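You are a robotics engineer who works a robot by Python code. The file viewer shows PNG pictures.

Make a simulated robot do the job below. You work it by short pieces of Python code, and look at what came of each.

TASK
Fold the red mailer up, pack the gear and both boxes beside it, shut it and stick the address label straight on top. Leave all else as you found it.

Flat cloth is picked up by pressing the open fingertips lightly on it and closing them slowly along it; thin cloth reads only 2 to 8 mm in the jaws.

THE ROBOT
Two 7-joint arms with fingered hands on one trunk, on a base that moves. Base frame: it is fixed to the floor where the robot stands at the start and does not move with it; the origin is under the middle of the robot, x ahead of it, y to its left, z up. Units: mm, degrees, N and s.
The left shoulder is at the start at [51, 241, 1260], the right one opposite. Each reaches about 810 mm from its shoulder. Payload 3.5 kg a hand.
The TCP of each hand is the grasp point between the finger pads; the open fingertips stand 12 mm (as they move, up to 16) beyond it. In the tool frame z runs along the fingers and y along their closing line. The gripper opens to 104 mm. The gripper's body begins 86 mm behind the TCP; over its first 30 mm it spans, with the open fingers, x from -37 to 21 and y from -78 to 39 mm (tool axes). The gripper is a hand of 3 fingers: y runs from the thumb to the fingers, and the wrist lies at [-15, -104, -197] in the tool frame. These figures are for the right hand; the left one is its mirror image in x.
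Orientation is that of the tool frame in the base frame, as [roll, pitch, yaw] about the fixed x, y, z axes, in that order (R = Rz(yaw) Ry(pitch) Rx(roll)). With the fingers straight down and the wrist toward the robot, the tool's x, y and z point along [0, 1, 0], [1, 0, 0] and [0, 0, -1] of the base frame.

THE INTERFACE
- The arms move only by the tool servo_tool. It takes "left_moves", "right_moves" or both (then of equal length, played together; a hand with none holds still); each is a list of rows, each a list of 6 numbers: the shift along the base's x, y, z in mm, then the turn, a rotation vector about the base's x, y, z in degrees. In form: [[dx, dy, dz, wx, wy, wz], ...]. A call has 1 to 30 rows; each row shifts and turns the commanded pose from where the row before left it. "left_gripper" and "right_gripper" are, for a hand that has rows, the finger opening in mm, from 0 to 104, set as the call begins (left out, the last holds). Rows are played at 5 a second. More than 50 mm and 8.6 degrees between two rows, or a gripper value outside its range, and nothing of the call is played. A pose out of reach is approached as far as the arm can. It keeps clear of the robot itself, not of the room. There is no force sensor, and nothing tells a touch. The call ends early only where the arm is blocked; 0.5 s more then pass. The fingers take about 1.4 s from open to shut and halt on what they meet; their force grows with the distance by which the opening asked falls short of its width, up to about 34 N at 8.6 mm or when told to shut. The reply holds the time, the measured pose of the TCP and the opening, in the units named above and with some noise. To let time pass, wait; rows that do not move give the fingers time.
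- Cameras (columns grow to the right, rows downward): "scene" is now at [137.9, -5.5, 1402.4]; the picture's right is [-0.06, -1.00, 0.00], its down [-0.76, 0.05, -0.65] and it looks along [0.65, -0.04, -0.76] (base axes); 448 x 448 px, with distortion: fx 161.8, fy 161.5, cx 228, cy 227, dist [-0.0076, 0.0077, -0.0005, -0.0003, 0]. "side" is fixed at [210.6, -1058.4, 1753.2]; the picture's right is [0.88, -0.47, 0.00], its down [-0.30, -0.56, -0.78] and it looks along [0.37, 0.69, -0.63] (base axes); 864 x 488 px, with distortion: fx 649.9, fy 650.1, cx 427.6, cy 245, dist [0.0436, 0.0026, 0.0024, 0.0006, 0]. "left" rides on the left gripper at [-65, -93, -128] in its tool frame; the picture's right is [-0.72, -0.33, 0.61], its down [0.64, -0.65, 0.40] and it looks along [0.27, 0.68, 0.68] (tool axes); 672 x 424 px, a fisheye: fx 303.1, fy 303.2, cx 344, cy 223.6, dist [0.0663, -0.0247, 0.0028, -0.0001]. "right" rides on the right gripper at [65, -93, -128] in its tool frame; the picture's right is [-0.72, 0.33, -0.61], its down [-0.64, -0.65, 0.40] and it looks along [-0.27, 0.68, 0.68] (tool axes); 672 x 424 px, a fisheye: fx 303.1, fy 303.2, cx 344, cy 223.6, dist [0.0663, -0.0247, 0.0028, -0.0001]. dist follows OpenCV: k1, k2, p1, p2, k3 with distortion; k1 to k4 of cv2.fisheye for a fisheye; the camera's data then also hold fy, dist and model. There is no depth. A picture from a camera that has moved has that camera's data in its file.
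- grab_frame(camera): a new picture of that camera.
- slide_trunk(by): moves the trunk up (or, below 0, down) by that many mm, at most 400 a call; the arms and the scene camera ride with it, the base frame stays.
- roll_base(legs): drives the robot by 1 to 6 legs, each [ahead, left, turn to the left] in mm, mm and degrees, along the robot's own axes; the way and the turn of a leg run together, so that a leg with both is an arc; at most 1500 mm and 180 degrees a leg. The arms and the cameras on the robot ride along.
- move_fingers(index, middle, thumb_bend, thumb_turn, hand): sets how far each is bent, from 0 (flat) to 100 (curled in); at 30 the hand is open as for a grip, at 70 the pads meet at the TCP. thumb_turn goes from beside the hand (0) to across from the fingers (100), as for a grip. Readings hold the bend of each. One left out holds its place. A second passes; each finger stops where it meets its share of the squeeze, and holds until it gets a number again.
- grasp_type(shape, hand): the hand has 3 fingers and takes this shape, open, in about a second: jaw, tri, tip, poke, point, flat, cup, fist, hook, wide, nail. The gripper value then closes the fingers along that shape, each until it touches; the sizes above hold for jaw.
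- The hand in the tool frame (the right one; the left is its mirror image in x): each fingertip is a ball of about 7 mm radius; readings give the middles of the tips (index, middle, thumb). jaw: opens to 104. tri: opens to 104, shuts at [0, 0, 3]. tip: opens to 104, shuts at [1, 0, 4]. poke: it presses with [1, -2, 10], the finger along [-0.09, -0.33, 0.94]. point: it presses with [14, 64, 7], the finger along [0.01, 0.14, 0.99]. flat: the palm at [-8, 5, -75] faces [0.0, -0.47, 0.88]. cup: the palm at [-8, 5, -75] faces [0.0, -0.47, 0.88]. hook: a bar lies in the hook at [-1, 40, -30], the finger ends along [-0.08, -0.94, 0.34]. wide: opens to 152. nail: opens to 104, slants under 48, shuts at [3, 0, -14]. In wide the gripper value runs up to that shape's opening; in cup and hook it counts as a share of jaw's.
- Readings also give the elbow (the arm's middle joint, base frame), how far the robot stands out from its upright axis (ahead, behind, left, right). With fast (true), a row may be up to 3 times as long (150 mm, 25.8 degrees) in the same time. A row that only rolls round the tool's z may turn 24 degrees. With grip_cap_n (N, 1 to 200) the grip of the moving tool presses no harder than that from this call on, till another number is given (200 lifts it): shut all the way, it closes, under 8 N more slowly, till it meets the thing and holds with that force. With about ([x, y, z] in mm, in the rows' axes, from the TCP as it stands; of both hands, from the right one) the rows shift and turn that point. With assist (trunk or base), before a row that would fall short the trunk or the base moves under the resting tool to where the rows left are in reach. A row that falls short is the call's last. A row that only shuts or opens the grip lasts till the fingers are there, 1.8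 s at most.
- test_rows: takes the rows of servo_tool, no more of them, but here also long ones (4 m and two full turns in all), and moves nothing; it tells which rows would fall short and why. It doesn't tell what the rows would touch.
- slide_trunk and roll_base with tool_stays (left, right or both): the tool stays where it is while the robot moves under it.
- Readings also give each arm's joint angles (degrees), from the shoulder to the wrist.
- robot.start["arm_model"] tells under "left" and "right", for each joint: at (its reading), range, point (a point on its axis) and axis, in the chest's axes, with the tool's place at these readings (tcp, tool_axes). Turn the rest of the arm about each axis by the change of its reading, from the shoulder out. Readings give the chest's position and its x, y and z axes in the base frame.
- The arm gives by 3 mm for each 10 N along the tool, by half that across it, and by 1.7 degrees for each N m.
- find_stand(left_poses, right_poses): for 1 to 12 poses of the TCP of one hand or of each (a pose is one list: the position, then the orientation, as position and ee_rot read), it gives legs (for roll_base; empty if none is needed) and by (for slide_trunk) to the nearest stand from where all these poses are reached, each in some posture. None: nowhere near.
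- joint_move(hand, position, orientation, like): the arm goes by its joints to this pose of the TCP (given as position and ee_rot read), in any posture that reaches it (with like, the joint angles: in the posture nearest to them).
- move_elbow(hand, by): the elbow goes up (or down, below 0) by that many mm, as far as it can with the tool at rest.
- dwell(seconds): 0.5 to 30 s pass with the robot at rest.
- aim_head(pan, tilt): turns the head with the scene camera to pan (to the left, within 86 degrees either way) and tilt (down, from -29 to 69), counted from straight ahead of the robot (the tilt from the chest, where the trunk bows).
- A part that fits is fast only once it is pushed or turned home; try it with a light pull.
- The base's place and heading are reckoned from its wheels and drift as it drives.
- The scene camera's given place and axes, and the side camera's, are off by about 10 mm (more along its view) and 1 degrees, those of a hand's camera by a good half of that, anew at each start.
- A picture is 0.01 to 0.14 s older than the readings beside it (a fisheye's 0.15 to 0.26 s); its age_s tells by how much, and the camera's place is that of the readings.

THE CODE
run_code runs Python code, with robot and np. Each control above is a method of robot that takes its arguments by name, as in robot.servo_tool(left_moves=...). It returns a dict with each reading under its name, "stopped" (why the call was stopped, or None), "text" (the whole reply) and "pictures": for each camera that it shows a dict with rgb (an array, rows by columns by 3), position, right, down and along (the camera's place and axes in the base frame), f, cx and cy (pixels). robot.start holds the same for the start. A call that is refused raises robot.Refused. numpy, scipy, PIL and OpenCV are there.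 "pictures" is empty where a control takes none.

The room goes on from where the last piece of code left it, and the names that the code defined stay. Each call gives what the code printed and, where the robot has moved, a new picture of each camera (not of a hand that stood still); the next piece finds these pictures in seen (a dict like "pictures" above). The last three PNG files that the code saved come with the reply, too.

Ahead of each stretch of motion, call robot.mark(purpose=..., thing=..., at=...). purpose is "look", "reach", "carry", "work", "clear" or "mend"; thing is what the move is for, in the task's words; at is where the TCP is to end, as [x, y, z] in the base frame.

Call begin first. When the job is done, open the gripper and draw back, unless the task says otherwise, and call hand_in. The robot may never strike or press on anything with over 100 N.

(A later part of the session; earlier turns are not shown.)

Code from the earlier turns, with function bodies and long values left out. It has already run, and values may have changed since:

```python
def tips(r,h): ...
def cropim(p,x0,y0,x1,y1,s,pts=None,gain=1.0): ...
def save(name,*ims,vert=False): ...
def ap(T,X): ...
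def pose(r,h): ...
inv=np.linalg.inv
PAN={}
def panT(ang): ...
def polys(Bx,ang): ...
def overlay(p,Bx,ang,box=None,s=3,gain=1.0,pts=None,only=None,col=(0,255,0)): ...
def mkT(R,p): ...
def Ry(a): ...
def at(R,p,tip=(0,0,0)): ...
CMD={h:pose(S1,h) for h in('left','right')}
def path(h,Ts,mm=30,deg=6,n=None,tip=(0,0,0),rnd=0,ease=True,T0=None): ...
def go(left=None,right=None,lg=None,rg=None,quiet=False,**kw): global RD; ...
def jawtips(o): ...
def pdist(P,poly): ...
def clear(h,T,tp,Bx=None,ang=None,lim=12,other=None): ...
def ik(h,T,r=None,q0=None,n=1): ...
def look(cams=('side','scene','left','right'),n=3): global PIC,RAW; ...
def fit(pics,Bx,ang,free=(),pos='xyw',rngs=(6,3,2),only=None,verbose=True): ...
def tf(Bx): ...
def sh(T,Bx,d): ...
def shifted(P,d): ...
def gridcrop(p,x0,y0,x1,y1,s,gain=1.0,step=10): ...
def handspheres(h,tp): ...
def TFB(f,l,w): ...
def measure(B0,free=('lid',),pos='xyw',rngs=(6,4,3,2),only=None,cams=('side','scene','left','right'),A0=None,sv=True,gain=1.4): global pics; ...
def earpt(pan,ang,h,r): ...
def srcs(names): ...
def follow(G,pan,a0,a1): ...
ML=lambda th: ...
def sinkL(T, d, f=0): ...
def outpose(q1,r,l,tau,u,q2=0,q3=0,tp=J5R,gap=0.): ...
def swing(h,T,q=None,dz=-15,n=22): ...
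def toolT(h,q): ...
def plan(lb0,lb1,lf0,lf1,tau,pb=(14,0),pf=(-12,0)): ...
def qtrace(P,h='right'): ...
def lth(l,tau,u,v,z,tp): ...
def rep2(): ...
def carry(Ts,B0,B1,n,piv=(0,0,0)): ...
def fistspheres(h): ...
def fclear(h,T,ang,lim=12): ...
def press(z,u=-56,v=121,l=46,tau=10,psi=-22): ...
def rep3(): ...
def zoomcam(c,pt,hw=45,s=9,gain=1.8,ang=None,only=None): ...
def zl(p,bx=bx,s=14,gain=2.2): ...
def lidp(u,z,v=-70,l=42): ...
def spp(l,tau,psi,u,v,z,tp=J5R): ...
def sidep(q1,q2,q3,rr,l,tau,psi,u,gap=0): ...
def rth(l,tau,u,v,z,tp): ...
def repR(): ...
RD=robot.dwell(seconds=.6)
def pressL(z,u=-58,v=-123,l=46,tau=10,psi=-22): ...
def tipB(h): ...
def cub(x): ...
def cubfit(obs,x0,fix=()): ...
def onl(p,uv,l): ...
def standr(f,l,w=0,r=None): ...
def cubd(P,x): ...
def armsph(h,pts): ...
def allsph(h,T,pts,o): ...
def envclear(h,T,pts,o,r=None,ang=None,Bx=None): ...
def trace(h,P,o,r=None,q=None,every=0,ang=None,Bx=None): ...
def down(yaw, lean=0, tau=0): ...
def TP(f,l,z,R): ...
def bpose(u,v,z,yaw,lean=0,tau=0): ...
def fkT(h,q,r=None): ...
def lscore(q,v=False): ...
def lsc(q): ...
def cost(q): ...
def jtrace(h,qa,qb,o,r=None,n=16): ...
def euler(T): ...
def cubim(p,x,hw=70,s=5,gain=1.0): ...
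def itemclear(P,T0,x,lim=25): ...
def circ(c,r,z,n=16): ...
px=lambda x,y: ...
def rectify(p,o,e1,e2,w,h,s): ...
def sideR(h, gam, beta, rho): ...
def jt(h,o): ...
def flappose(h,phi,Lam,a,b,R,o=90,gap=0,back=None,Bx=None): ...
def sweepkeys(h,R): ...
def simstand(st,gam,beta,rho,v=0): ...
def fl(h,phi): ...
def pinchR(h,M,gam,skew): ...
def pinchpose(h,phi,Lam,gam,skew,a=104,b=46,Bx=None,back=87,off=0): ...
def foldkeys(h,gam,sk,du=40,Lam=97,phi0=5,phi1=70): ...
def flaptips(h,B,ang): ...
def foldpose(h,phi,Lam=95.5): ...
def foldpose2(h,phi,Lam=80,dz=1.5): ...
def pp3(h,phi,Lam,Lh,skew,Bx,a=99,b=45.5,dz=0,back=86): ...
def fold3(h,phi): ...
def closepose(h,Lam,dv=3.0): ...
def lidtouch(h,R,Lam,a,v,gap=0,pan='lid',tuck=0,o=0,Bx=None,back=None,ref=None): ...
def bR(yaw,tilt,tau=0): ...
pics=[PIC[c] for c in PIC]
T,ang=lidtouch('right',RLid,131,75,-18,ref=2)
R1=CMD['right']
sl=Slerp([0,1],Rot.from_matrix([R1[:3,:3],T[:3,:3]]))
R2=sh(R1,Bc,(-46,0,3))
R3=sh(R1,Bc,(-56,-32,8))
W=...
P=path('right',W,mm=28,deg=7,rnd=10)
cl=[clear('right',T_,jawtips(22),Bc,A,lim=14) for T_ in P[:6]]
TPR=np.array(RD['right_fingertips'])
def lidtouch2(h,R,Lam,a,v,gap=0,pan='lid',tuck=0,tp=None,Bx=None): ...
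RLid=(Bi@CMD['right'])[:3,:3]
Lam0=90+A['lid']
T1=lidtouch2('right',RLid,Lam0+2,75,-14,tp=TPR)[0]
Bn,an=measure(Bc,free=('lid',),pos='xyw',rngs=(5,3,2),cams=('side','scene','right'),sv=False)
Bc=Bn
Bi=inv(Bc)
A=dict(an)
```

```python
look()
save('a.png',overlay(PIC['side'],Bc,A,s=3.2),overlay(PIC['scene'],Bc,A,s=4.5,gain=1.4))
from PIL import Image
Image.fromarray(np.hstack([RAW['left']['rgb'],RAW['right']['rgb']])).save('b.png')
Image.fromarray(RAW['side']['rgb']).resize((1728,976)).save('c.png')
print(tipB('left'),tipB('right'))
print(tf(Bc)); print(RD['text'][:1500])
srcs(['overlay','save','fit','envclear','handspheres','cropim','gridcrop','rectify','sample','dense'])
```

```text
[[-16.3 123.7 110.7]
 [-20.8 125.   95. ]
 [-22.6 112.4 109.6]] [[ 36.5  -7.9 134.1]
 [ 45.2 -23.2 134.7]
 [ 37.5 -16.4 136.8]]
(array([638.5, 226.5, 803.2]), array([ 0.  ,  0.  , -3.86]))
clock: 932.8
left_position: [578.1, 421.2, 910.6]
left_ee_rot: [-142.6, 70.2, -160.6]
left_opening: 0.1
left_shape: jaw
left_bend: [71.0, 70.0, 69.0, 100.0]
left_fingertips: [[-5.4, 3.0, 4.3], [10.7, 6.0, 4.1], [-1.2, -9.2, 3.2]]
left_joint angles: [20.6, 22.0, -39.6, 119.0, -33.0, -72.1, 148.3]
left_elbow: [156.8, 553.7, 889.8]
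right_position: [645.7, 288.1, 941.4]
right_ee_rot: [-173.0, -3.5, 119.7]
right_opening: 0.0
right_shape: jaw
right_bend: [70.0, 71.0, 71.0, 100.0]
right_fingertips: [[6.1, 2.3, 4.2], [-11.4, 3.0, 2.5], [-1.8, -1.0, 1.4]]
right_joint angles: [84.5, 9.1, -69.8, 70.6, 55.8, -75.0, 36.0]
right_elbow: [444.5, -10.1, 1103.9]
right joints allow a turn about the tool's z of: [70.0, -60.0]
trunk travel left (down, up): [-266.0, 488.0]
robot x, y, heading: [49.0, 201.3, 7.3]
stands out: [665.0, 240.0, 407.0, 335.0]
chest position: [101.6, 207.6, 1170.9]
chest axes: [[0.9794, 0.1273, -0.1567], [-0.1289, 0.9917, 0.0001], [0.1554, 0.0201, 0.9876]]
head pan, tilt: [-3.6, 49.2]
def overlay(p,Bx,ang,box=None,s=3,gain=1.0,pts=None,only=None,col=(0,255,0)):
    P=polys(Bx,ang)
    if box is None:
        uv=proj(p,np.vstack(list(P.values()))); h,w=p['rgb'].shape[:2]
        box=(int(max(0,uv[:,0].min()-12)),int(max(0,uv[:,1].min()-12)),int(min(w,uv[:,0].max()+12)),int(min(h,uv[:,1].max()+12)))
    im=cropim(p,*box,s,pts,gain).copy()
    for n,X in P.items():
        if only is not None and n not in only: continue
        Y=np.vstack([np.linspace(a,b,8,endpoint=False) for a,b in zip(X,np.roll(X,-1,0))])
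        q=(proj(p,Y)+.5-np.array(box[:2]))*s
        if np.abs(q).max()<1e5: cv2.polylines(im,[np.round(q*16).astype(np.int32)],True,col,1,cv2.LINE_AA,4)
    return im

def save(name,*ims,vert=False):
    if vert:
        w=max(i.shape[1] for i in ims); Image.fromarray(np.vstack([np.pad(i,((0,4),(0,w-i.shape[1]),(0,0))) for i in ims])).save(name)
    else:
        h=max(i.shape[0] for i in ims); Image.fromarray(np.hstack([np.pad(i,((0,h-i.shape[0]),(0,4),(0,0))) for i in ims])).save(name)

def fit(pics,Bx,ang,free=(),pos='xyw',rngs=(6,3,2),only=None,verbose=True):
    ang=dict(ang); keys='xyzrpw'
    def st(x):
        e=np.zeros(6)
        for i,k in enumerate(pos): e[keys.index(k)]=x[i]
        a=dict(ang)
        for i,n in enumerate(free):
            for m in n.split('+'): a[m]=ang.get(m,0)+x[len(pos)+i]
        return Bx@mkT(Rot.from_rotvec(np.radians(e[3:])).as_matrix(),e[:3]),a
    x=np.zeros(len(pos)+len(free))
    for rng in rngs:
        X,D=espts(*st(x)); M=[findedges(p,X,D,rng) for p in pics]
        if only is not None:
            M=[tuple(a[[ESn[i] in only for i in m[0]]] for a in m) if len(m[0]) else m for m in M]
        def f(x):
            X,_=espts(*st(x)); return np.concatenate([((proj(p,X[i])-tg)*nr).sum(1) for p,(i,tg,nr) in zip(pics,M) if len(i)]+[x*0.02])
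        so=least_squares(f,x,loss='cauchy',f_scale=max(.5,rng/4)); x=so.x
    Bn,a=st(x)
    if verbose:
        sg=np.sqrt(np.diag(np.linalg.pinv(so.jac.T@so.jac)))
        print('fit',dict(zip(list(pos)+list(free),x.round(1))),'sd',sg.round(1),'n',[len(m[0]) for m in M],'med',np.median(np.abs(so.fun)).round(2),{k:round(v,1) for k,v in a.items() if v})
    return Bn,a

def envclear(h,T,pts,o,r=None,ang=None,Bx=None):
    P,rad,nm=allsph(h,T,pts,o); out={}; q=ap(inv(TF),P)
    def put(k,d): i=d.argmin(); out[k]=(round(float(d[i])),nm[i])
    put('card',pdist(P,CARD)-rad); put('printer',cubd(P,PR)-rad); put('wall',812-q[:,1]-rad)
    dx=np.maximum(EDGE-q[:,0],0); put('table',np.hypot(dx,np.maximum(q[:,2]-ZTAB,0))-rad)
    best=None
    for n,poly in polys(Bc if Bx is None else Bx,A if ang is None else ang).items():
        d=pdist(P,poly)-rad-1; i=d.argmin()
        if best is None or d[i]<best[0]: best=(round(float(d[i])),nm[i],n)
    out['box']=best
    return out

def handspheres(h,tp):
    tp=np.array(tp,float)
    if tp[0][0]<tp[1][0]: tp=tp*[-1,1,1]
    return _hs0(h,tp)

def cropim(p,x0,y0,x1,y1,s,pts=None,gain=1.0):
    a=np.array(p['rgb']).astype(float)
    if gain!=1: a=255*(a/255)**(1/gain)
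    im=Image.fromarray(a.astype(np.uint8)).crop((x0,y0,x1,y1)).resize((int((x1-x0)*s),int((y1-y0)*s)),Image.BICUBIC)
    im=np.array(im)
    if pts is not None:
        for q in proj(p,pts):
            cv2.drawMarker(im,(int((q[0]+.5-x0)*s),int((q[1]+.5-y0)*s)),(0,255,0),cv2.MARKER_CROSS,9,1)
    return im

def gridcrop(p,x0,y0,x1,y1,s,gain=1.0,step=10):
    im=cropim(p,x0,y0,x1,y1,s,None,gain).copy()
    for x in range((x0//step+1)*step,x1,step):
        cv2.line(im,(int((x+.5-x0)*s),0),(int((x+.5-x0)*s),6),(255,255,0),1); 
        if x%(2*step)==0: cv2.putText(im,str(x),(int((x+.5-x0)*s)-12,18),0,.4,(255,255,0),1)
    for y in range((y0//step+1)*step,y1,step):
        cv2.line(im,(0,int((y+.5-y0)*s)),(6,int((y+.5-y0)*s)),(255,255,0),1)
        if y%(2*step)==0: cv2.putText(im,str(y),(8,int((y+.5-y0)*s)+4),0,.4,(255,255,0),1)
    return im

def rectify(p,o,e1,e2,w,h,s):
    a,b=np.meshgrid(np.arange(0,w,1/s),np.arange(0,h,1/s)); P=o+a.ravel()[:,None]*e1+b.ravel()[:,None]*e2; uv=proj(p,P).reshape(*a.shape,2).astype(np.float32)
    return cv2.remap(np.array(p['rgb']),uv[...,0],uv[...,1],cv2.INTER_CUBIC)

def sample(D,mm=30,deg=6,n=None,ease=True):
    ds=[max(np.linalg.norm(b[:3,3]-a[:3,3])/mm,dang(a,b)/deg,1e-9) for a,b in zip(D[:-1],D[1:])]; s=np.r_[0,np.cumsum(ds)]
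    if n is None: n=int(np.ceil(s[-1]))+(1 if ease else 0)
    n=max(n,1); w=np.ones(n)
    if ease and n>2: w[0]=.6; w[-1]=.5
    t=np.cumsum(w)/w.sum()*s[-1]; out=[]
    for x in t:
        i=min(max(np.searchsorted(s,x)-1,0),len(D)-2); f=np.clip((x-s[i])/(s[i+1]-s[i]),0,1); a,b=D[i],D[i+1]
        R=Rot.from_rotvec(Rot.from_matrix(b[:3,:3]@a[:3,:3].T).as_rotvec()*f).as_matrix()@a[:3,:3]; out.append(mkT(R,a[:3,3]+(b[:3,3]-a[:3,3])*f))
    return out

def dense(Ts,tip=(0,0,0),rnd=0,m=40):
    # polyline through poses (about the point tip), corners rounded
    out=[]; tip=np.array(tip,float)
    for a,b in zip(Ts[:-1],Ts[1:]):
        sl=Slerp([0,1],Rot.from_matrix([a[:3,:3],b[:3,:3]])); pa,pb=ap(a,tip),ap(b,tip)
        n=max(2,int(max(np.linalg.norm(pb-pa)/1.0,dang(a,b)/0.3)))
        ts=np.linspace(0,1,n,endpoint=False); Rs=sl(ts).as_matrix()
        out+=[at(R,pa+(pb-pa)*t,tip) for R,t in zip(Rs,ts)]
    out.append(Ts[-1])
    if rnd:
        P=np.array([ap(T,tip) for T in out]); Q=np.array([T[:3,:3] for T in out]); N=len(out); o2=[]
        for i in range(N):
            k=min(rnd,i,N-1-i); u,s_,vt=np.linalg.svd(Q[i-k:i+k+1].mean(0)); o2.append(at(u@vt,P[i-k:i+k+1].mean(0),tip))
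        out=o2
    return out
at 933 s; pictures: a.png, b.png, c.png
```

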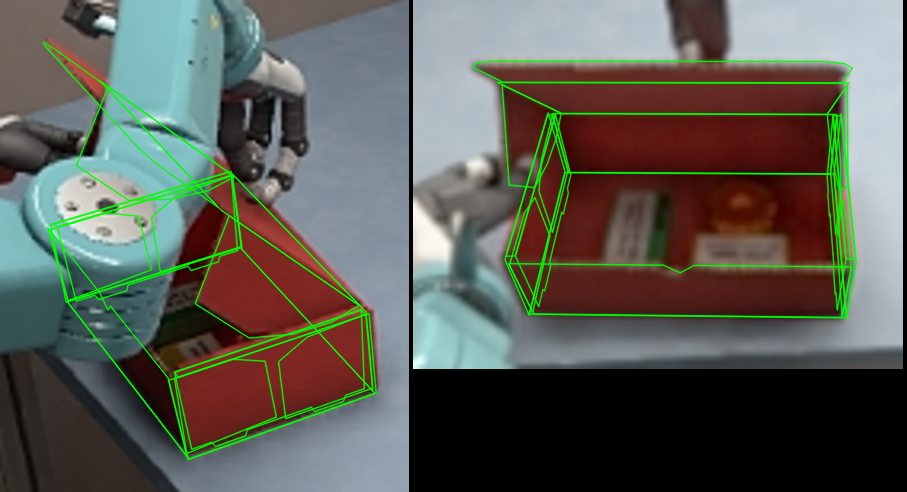

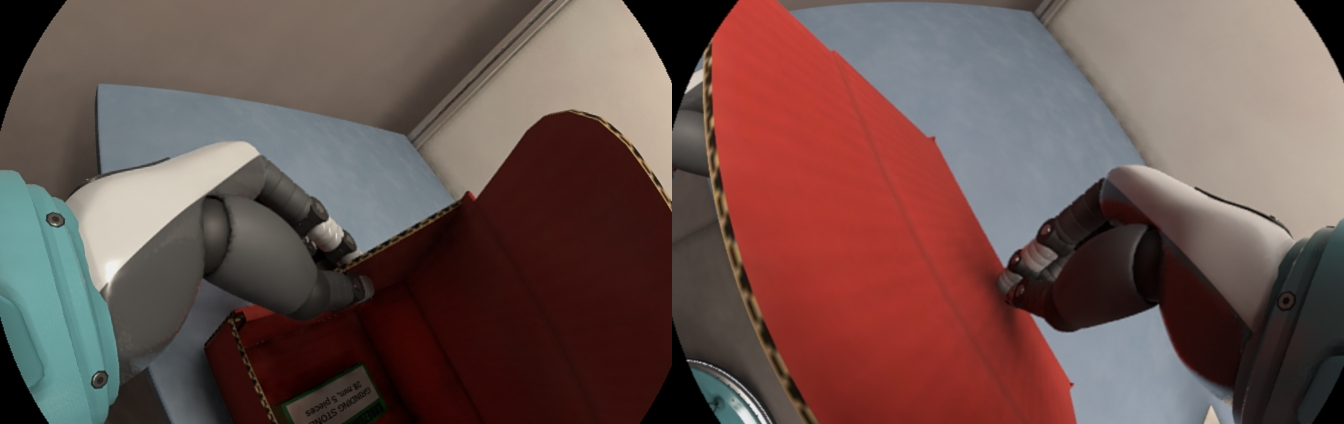

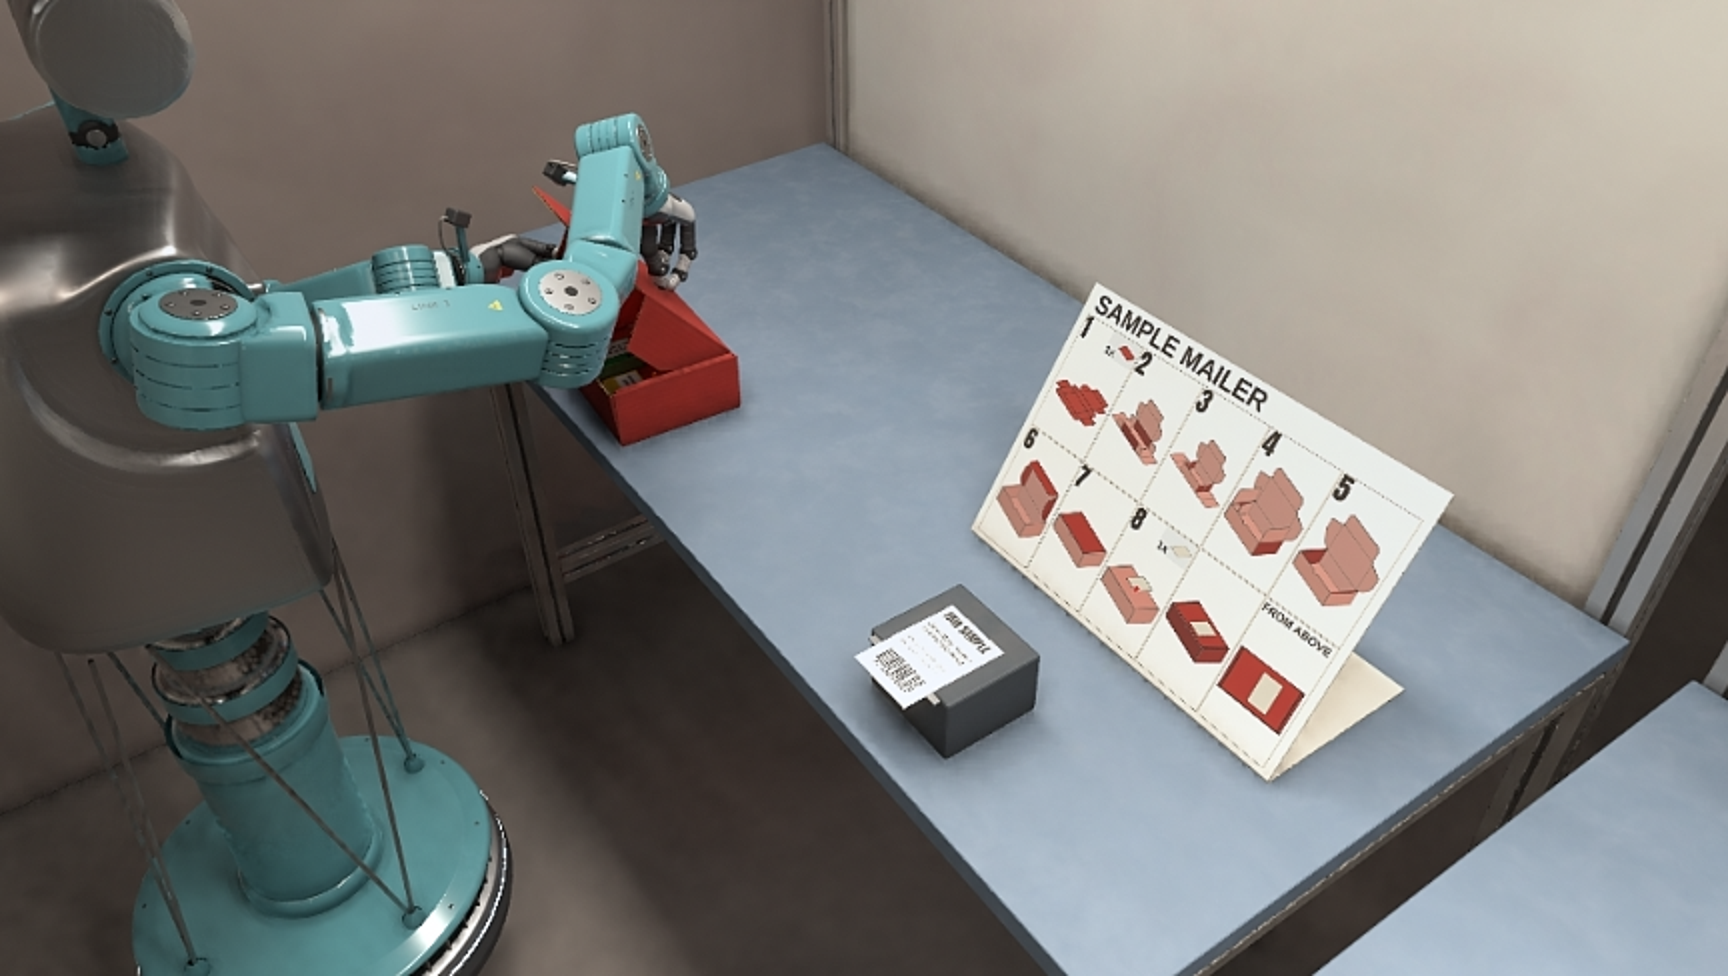

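```python
print((Bi[:3,:3]@RLid).round(2)); print(TPR)
print(PAN['dustL'][3],PAN['tuck'][3],PAN['front'][3])
TL=pose(RD,'left'); tpL=np.array(RD['left_fingertips'])
print('left clear now',clear('left',TL,tpL,Bc,A,lim=25))
Lam=90+A['lid']
def Rlean(d): return Bc[:3,:3]@Ry(-d)@Bi[:3,:3]@RLid
for v in (20,45,70):
  for tau,d in ((0,-5),(25,0),(50,5),(75,15),(100,25),(115,30)):
    T,ang=lidtouch2('right',Rlean(d),Lam,52,v,pan='tuck',tuck=tau,tp=TPR)
    q,e,pts=ik('right',T,r=RD,q0=RD['right_joint angles'])
    print(v,tau,d,ap(Bi,T[:3,3]).round(),q.round(),round(e,1),clear('right',T,TPR,Bc,ang,lim=8,other=(TL,tpL)),clear('right',T,TPR,None,None,lim=200,other=(TL,tpL)).get('hand'),clear('left',TL,tpL,Bc,ang,lim=25).get('tuck'))
```

```text
[[-0.42  0.9  -0.14]
 [ 0.9   0.43  0.  ]
 [ 0.06 -0.13 -0.99]]
[[  6.3   2.8   4.3]
 [-11.8   1.5   2.3]
 [ -1.8  -1.    1.4]]
[[154. 114.  -1.]
 [165. 136.  -1.]
 [188. 160.  -1.]
 [218. 180.  -1.]
 [275. 180.  -1.]
 [297. 114.  -1.]] [[ 306. -110.   -1.]
 [ 356. -110.   -1.]
 [ 368. -104.   -1.]
 [ 374.  -92.   -1.]
 [ 374.   92.   -1.]
 [ 368.  104.   -1.]
 [ 356.  110.   -1.]
 [ 306.  110.   -1.]] [[ -78.  -122.5   -1. ]
 [ -78.   122.5   -1. ]
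 [-152.   122.5   -1. ]
 [-152.    11.    -1. ]
 [-142.     0.    -1. ]
 [-152.   -11.    -1. ]
 [-152.  -122.5   -1. ]]
left clear now {'efL': (19, 'middle3'), 'dustL': (-6, 'thumb3'), 'outL': (14, 'middle3'), 'topL': (14, 'middle3'), 'inL': (14, 'middle3')}
20 0 -5 [-49.  22. 240.] [ 93.   6. -65.  82.  65. -92.  48.] 0.0 {'tuck': (0, 'index3')} (78, 'index3/cam') None
20 25 0 [-67.  22. 224.] [ 91.   8. -67.  93.  59. -92.  54.] 0.0 {'tuck': (0, 'index3')} (63, 'index3/cam') None
20 50 5 [-76.  22. 202.] [ 87.   9. -70. 100.  52. -91.  58.] 0.0 {'tuck': (0, 'index3')} (54, 'thumb1/cam') None
20 75 15 [-76.  22. 178.] [ 82.  11. -73. 108.  37. -91.  61.] 0.0 {'tuck': (0, 'middle3')} (44, 'palm/cam') (23, 'thumb1')
20 100 25 [-66.  22. 158.] [ 78.  12. -78. 111.  22. -89.  62.] 0.0 {'tuck': (0, 'middle3')} (21, 'cam/wrist') (8, 'thumb1')
20 115 30 [-57.  22. 149.] [ 75.  12. -80. 111.  14. -87.  62.] 0.0 {'lid': (7, 'middle1'), 'tuck': (-1, 'middle2'), 'hand': (5, 'cam/wrist')} (5, 'cam/wrist') (4, 'thumb2')
45 0 -5 [-49.  47. 240.] [ 94.   1. -66.  77.  64. -91.  48.] 0.0 {'tuck': (0, 'index3')} (68, 'index3/cam') None
45 25 0 [-67.  47. 224.] [ 91.   4. -68.  88.  58. -91.  54.] 0.0 {'tuck': (0, 'index3')} (48, 'thumb2/cam') None
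45 50 5 [-76.  47. 202.] [ 88.   5. -70.  95.  51. -91.  58.] 0.0 {'tuck': (0, 'index3')} (36, 'thumb1/cam') None
45 75 15 [-76.  47. 178.] [ 83.   6. -74. 103.  36. -90.  62.] 0.0 {'tuck': (0, 'middle3')} (26, 'thumb1/cam') (23, 'thumb1')
45 100 25 [-66.  47. 158.] [ 79.   7. -79. 107.  21. -89.  63.] 0.0 {'tuck': (0, 'middle3')} (8, 'cam/wrist') (8, 'thumb1')
45 115 30 [-57.  47. 149.] [ 76.   8. -81. 107.  14. -87.  63.] 0.0 {'lid': (7, 'middle1'), 'tuck': (-1, 'middle2'), 'hand': (-11, 'cam/wrist')} (-11, 'cam/wrist') (4, 'thumb2')
70 0 -5 [-49.  72. 240.] [ 95.  -4. -66.  71.  63. -90.  47.] 0.0 {'tuck': (0, 'index3')} (60, 'thumb2/cam') None
70 25 0 [-67.  72. 224.] [ 92.  -1. -69.  83.  57. -90.  54.] 0.0 {'tuck': (0, 'index3')} (37, 'thumb2/cam') None
70 50 5 [-76.  72. 202.] [ 89.   0. -71.  90.  50. -90.  58.] 0.0 {'tuck': (0, 'index3')} (22, 'thumb1/cam') None
70 75 15 [-76.  72. 178.] [ 84.   2. -75.  98.  36. -89.  62.] 0.0 {'tuck': (0, 'middle3')} (10, 'thumb1/cam') (23, 'thumb1')
70 100 25 [-66.  72. 158.] [ 80.   3. -80. 102.  21. -88.  64.] 0.0 {'tuck': (0, 'middle3'), 'hand': (-8, 'palm/cam')} (-8, 'palm/cam') (8, 'thumb1')
70 115 30 [-57.  72. 149.] [ 78.   3. -82. 102.  14. -86.  64.] 0.0 {'lid': (7, 'middle1'), 'tuck': (-1, 'middle2'), 'hand': (-21, 'cam/wrist')} (-21, 'cam/wrist') (4, 'thumb2')
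at 933 s; pictures: none, as the robot has not moved
```

```python
def tk(tau,d,b=52,v=28,gap=0,Lm=None): return lidtouch2('right',Rlean(d),Lam if Lm is None else Lm,b,v,gap=gap,pan='tuck',tuck=tau,tp=TPR)
for tau,d in ((0,-2),(25,2),(50,7),(75,13),(90,17),(100,20),(105,20)):
    T,ang=tk(tau,d); 
    P,r_,nm=handspheres('right',TPR); Pm=ap(inv(Bc@panT(ang)['tuck'])@T,P); dd=pdist(ap(T,P),polys(Bc,ang)['tuck'])-r_-1
    print(tau,d,ap(Bi,T[:3,3]).round(),[(nm[i],round(dd[i]),round(Pm[i,0]-306)) for i in np.argsort(dd)[:5]],clear('right',T,TPR,None,None,lim=200,other=(TL,tpL)).get('hand'))
T0=CMD['right']; n_=Bc[:3,:3]@panT(dict(A))['lid'][:3,2]*-1
W=[mkT(T0[:3,:3],T0[:3,3]+n_*12+np.array([0,0,4])),tk(0,-2,b=30,gap=14)[0],tk(0,-2,gap=8)[0],tk(0,-2,gap=0)[0]]
P1=path('right',W,mm=28,rnd=8)
trace('right',P1,0)
print([clear('right',T,TPR,Bc,A,lim=10) for T in P1])
```

```text
0 -2 [-49.  30. 239.] [('index3', 0, 53), ('thumb3', 2, 54), ('thumb3', 3, 60), ('thumb3', 4, 65), ('index3', 5, 54)] (74, 'index3/cam')
25 2 [-67.  30. 224.] [('index3', 0, 54), ('thumb3', 2, 54), ('middle3', 4, 48), ('thumb3', 5, 59), ('index3', 5, 54)] (58, 'thumb2/cam')
50 7 [-76.  30. 202.] [('index3', 0, 55), ('middle3', 2, 47), ('thumb3', 2, 54), ('index3', 5, 52), ('middle3', 5, 43)] (46, 'thumb1/cam')
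75 13 [-76.  30. 178.] [('middle3', 0, 47), ('index3', 1, 55), ('middle3', 2, 42), ('thumb3', 2, 54), ('middle3', 4, 37)] (40, 'thumb1/cam')
90 17 [-71.  30. 166.] [('middle3', 0, 48), ('middle3', 1, 42), ('middle3', 1, 37), ('middle3', 2, 31), ('middle2', 2, 31)] (33, 'palm/cam')
100 20 [-66.  30. 159.] [('middle3', 0, 48), ('middle3', 0, 42), ('middle3', 0, 37), ('middle3', 0, 31), ('middle2', 0, 31)] (28, 'palm/cam')
105 20 [-63.  30. 155.] [('middle2', -1, 31), ('middle3', -1, 31), ('middle3', -1, 37), ('middle3', 0, 43), ('middle3', 0, 48)] (26, 'cam/cam')
right 7 ikerr 0.0 margin [ 76.  27.  78.  60. 102.  23. 123.] |q6|min 76.0 maxstep 4.0 q [ 93.   5. -66.  84.  62. -92.  49.] {'box': (-4, 'thumb3', 'tuck', 6)}
[{}, {}, {}, {}, {}, {'tuck': (10, 'index3')}, {'tuck': (0, 'index3')}]
at 933 s; pictures: none, as the robot has not moved
```

```python
dl=lambda t: float(np.interp(t,[0,25,50,75,100],[-2,3,9,17,25]))
arc=lambda t0,t1,st=9: [tk(t,dl(t),v=25)[0] for t in np.linspace(t0,t1,int(round(abs(t1-t0)/st))+1)[1:]]
W=[mkT(T0[:3,:3],T0[:3,3]+n_*12+np.array([0,0,4])),tk(0,-2,b=30,v=22,gap=14)[0],tk(0,-2,v=25,gap=8)[0],tk(0,-2,v=25,gap=0)[0]]
P1=path('right',W,mm=28,rnd=8)+arc(0,45)
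robot.mark(purpose='work',thing='tuck flap of the red mailer',at=[float(x) for x in P1[-1][:3,3]])
r=go(left=[CMD['left']],right=P1,grip_cap_n=25)
Bn,an=measure(Bc,free=('lid','tuck'),A0=dict(A,tuck=45),rngs=(6,4,3,2))
Image.fromarray(np.hstack([RAW['left']['rgb'],RAW['right']['rgb']])).save('b.png')
print(tipB('left'),tipB('right'))
```

```text
t 935.7 stopped None base [49.0, 201.3, 7.3] chest [100.4, 208.3, 1170.2]
  left [578.2, 422.0, 909.4] [-142.1, 70.2, -160.2] open 0.1 jaw bend [71.0, 70.0, 69.0, 100.0] q [20.5, 22.0, -39.7, 118.7, -33.1, -71.8, 148.5] elb [157.0, 550.4, 891.4]
  right [530.5, 322.8, 1012.0] [179.9, -0.4, 121.0] open 0.0 jaw bend [72.0, 71.0, 72.0, 100.0] q [89.6, 9.4, -71.9, 101.1, 50.5, -90.2, 60.4] elb [452.2, -13.0, 1124.5]
  err left [-0.5 -1.  -1.1] [0.2 0.  0.2]
  err right [ 0.1 -0.4  2.5] [ 0.3 -0.1 -0.1]
fit {'x': np.float64(-12.3), 'y': np.float64(-3.3), 'w': np.float64(-6.9), 'lid': np.float64(4.7), 'tuck': np.float64(-42.7)} sd [0.2 0.4 0.1 0.1 0.6] n [260, 591, 31, 188] med 0.79 {'back': 90, 'lid': np.float64(45.4), 'ebL': 90, 'ebR': 90, 'front': 86.5, 'efL': 90, 'efR': 90, 'outL': 90, 'topL': 86, 'inL': 94, 'outR': 90, 'topR': 86, 'inR': 94, 'dustL': 88, 'dustR': 87, 'tuck': np.float64(2.3)}
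(array([626.1, 224.1, 803.2]), array([  0.  ,   0.  , -10.73]))
[[-18.3 123.4 108.9]
 [-21.3 125.2  92.4]
 [-23.6 112.5 104.7]] [[-79.2  32.1 205.8]
 [-66.6  18.3 204.3]
 [-72.7  25.6 208. ]]
at 936 s; pictures: scene, right, side, a.png, b.png
```

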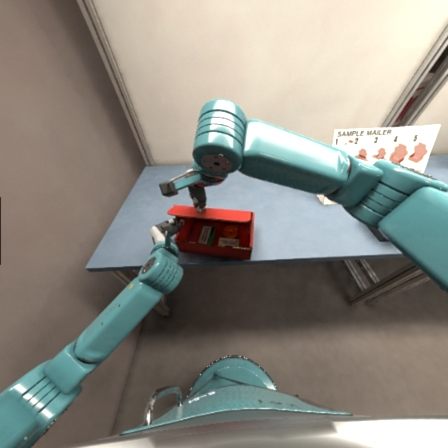

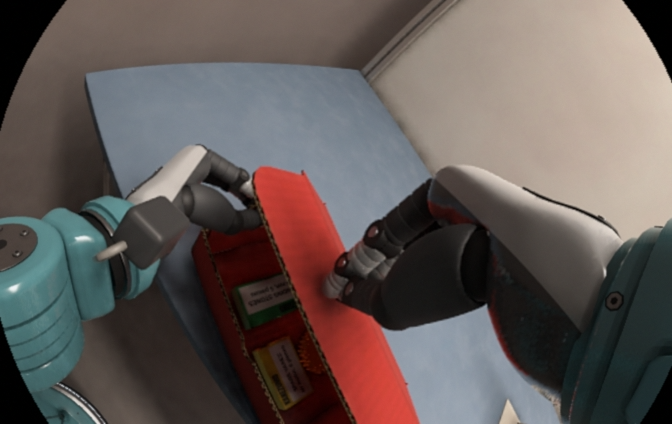

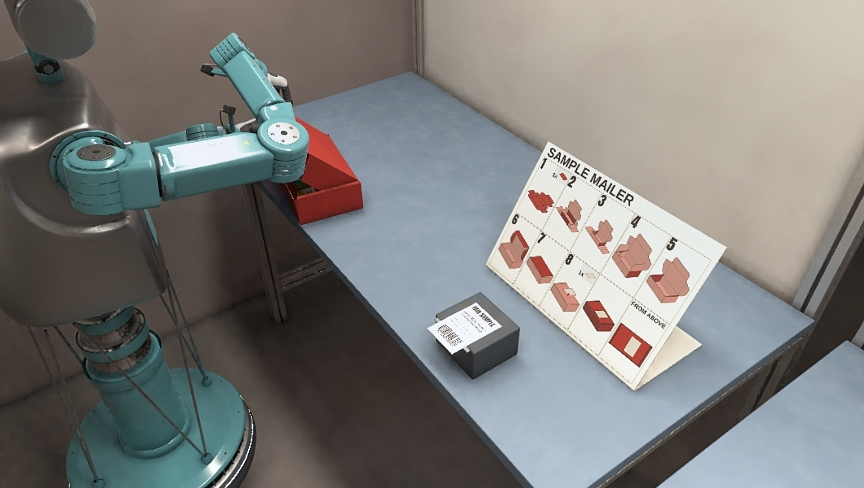

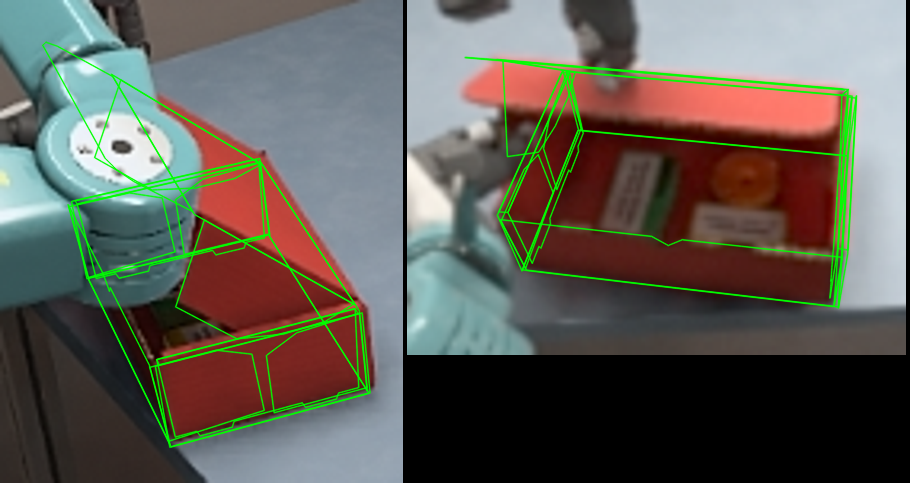

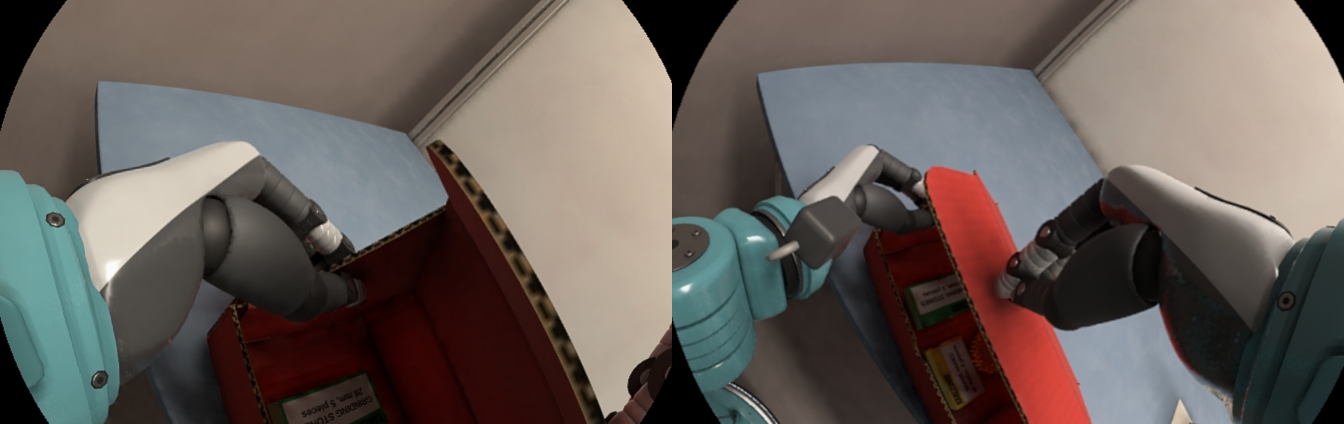

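```python
Bn,an=fit(pics,TFB(628,224,-10.5),dict(A,tuck=45,lid=42),free=('lid','tuck'),pos='xyzrpw',rngs=(4,3,2,2)); print(tf(Bn))
save('a.png',overlay(PIC['side'],Bn,an,s=4),overlay(PIC['scene'],Bn,an,s=5.5,gain=1.4))
save('b.png',overlay(PIC['left'],Bn,an,box=(150,60,672,424),s=1.8,gain=1.5),overlay(PIC['right'],Bn,an,box=(150,120,500,424),s=2.2,gain=1.3))
save('c.png',cropim(PIC['side'],265,100,385,235,7),cropim(PIC['scene'],150,190,270,275,8,gain=1.4))
```

```text
fit {'x': np.float64(-1.3), 'y': np.float64(-0.1), 'z': np.float64(1.3), 'r': np.float64(0.6), 'p': np.float64(-3.9), 'w': np.float64(0.1), 'lid': np.float64(0.3), 'tuck': np.float64(-25.3)} sd [0.4 0.4 0.5 0.2 0.6 0.2 0.6 5.4] n [262, 595, 33, 199] med 0.64 {'back': 90, 'lid': np.float64(42.3), 'ebL': 90, 'ebR': 90, 'front': 86.5, 'efL': 90, 'efR': 90, 'outL': 90, 'topL': 86, 'inL': 94, 'outR': 90, 'topR': 86, 'inR': 94, 'dustL': 88, 'dustR': 87, 'tuck': np.float64(19.7)}
(array([626.7, 224.2, 804.5]), array([  0.6 ,  -3.93, -10.44]))
at 936 s; pictures: a.png, b.png, c.png
```

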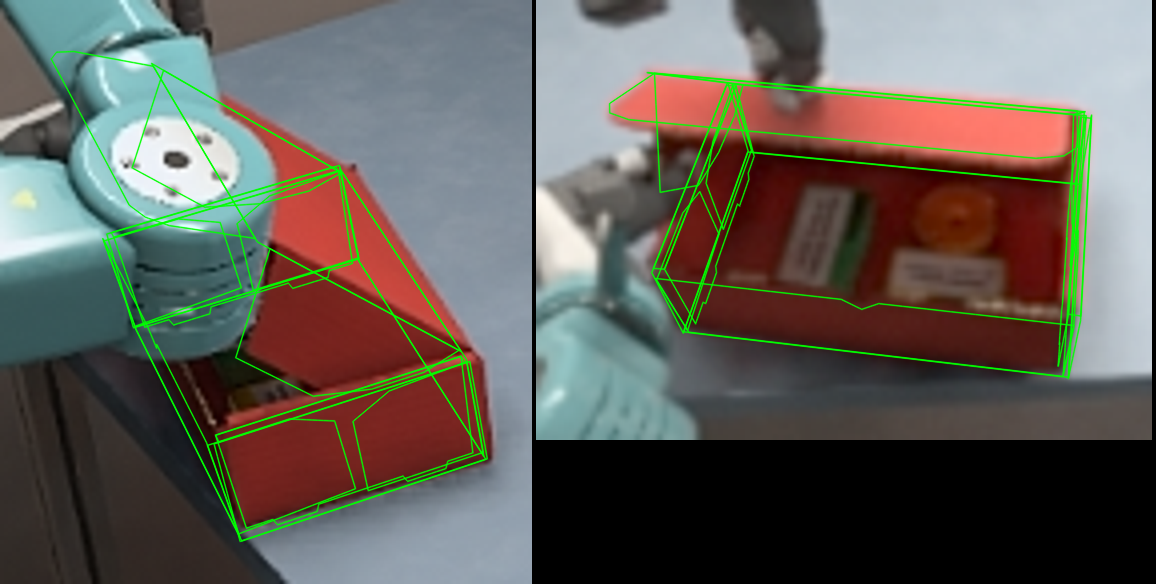

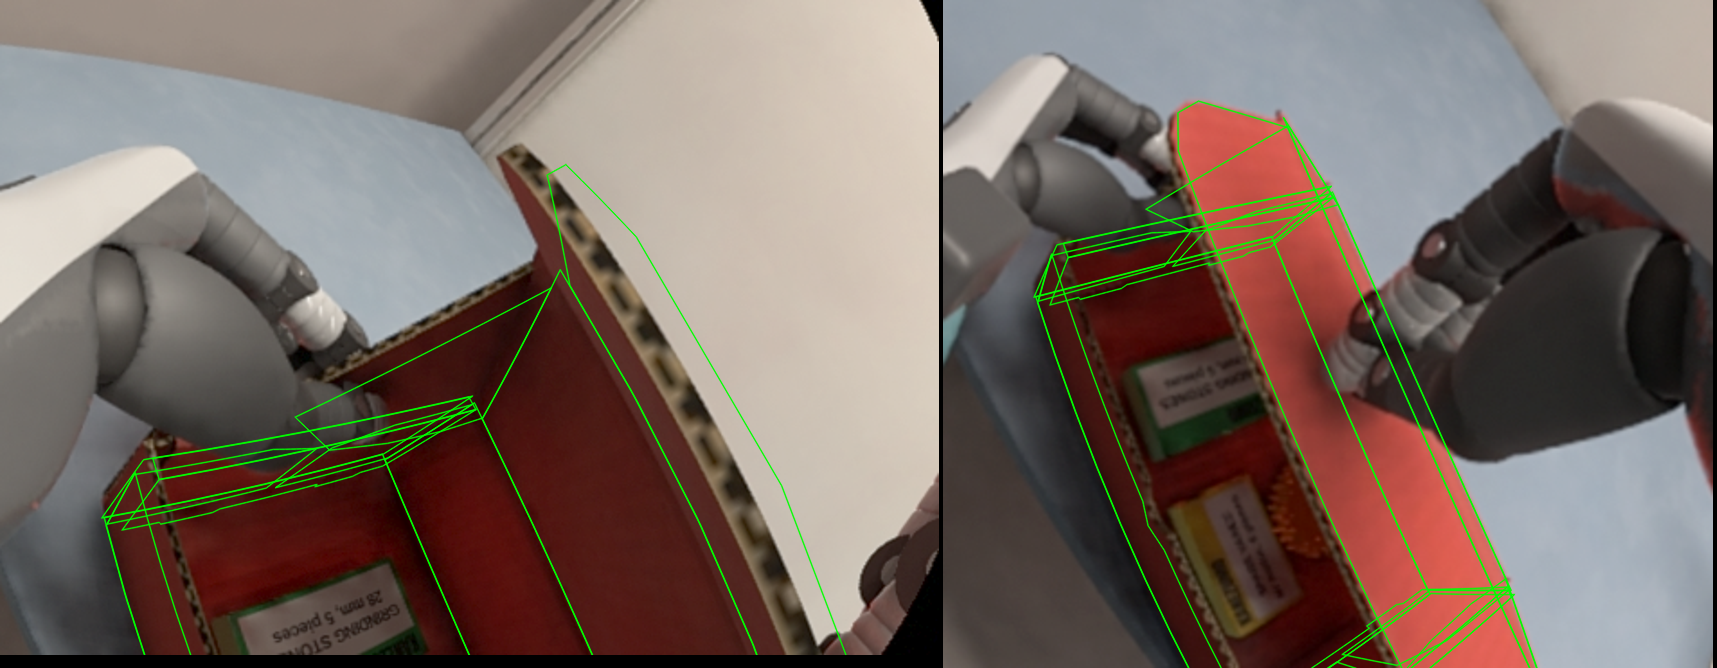

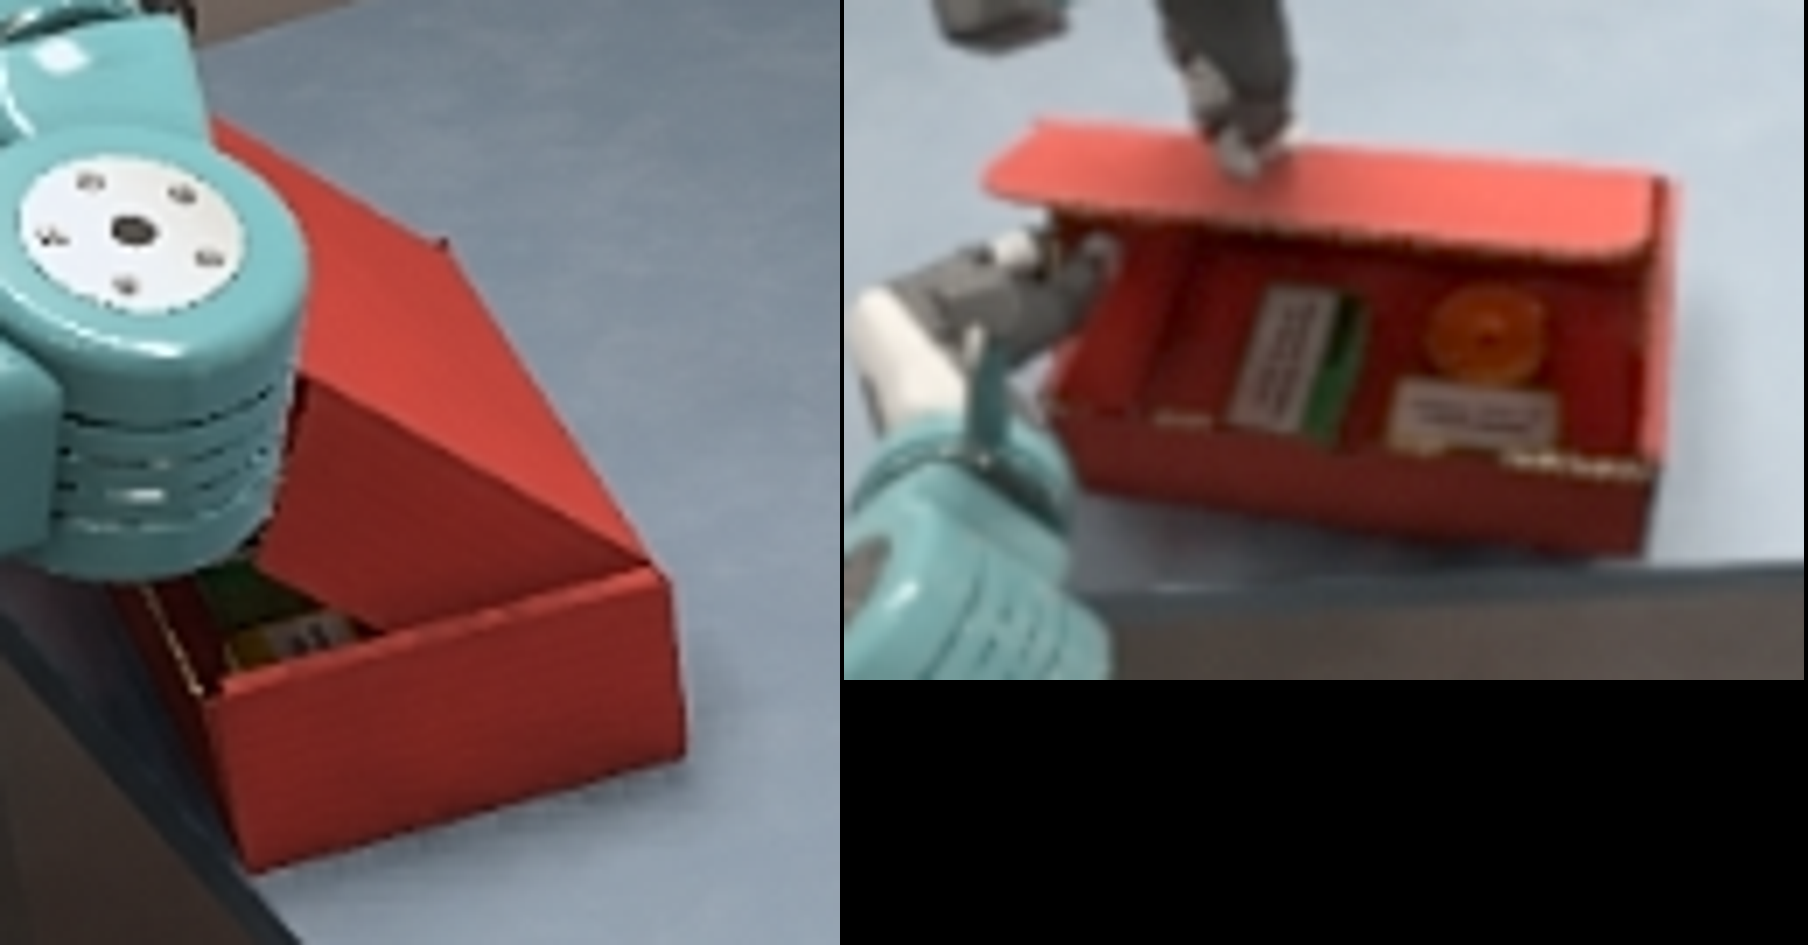

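```python
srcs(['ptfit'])
print(PAN['outR'][3],PAN['back'][3],PAN['lid'][3])
save('a.png',gridcrop(PIC['right'],180,150,440,424,3.6,gain=1.4),gridcrop(PIC['scene'],160,198,262,268,9,gain=1.5))
save('b.png',gridcrop(PIC['left'],380,120,672,424,3,gain=1.5),gridcrop(PIC['side'],275,110,375,232,8,gain=1.3))
```

```text
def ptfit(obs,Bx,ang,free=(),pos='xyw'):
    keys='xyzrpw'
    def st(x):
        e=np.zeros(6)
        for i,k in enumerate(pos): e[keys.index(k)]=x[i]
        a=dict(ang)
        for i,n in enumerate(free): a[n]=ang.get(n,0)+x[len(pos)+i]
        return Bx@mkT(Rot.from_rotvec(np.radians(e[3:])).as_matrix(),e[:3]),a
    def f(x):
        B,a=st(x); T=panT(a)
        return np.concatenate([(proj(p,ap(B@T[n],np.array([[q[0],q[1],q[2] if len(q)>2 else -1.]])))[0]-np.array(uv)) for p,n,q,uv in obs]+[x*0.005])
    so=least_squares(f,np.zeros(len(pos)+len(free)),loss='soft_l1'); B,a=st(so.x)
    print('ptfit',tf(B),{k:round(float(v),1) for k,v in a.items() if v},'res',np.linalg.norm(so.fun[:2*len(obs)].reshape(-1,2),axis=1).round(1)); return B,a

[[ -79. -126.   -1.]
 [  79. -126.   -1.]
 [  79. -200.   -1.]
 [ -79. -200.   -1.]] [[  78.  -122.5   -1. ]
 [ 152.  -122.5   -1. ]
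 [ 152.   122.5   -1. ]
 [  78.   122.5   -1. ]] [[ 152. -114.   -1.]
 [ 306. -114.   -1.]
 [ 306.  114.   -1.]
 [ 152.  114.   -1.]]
at 936 s; pictures: a.png, b.png
```

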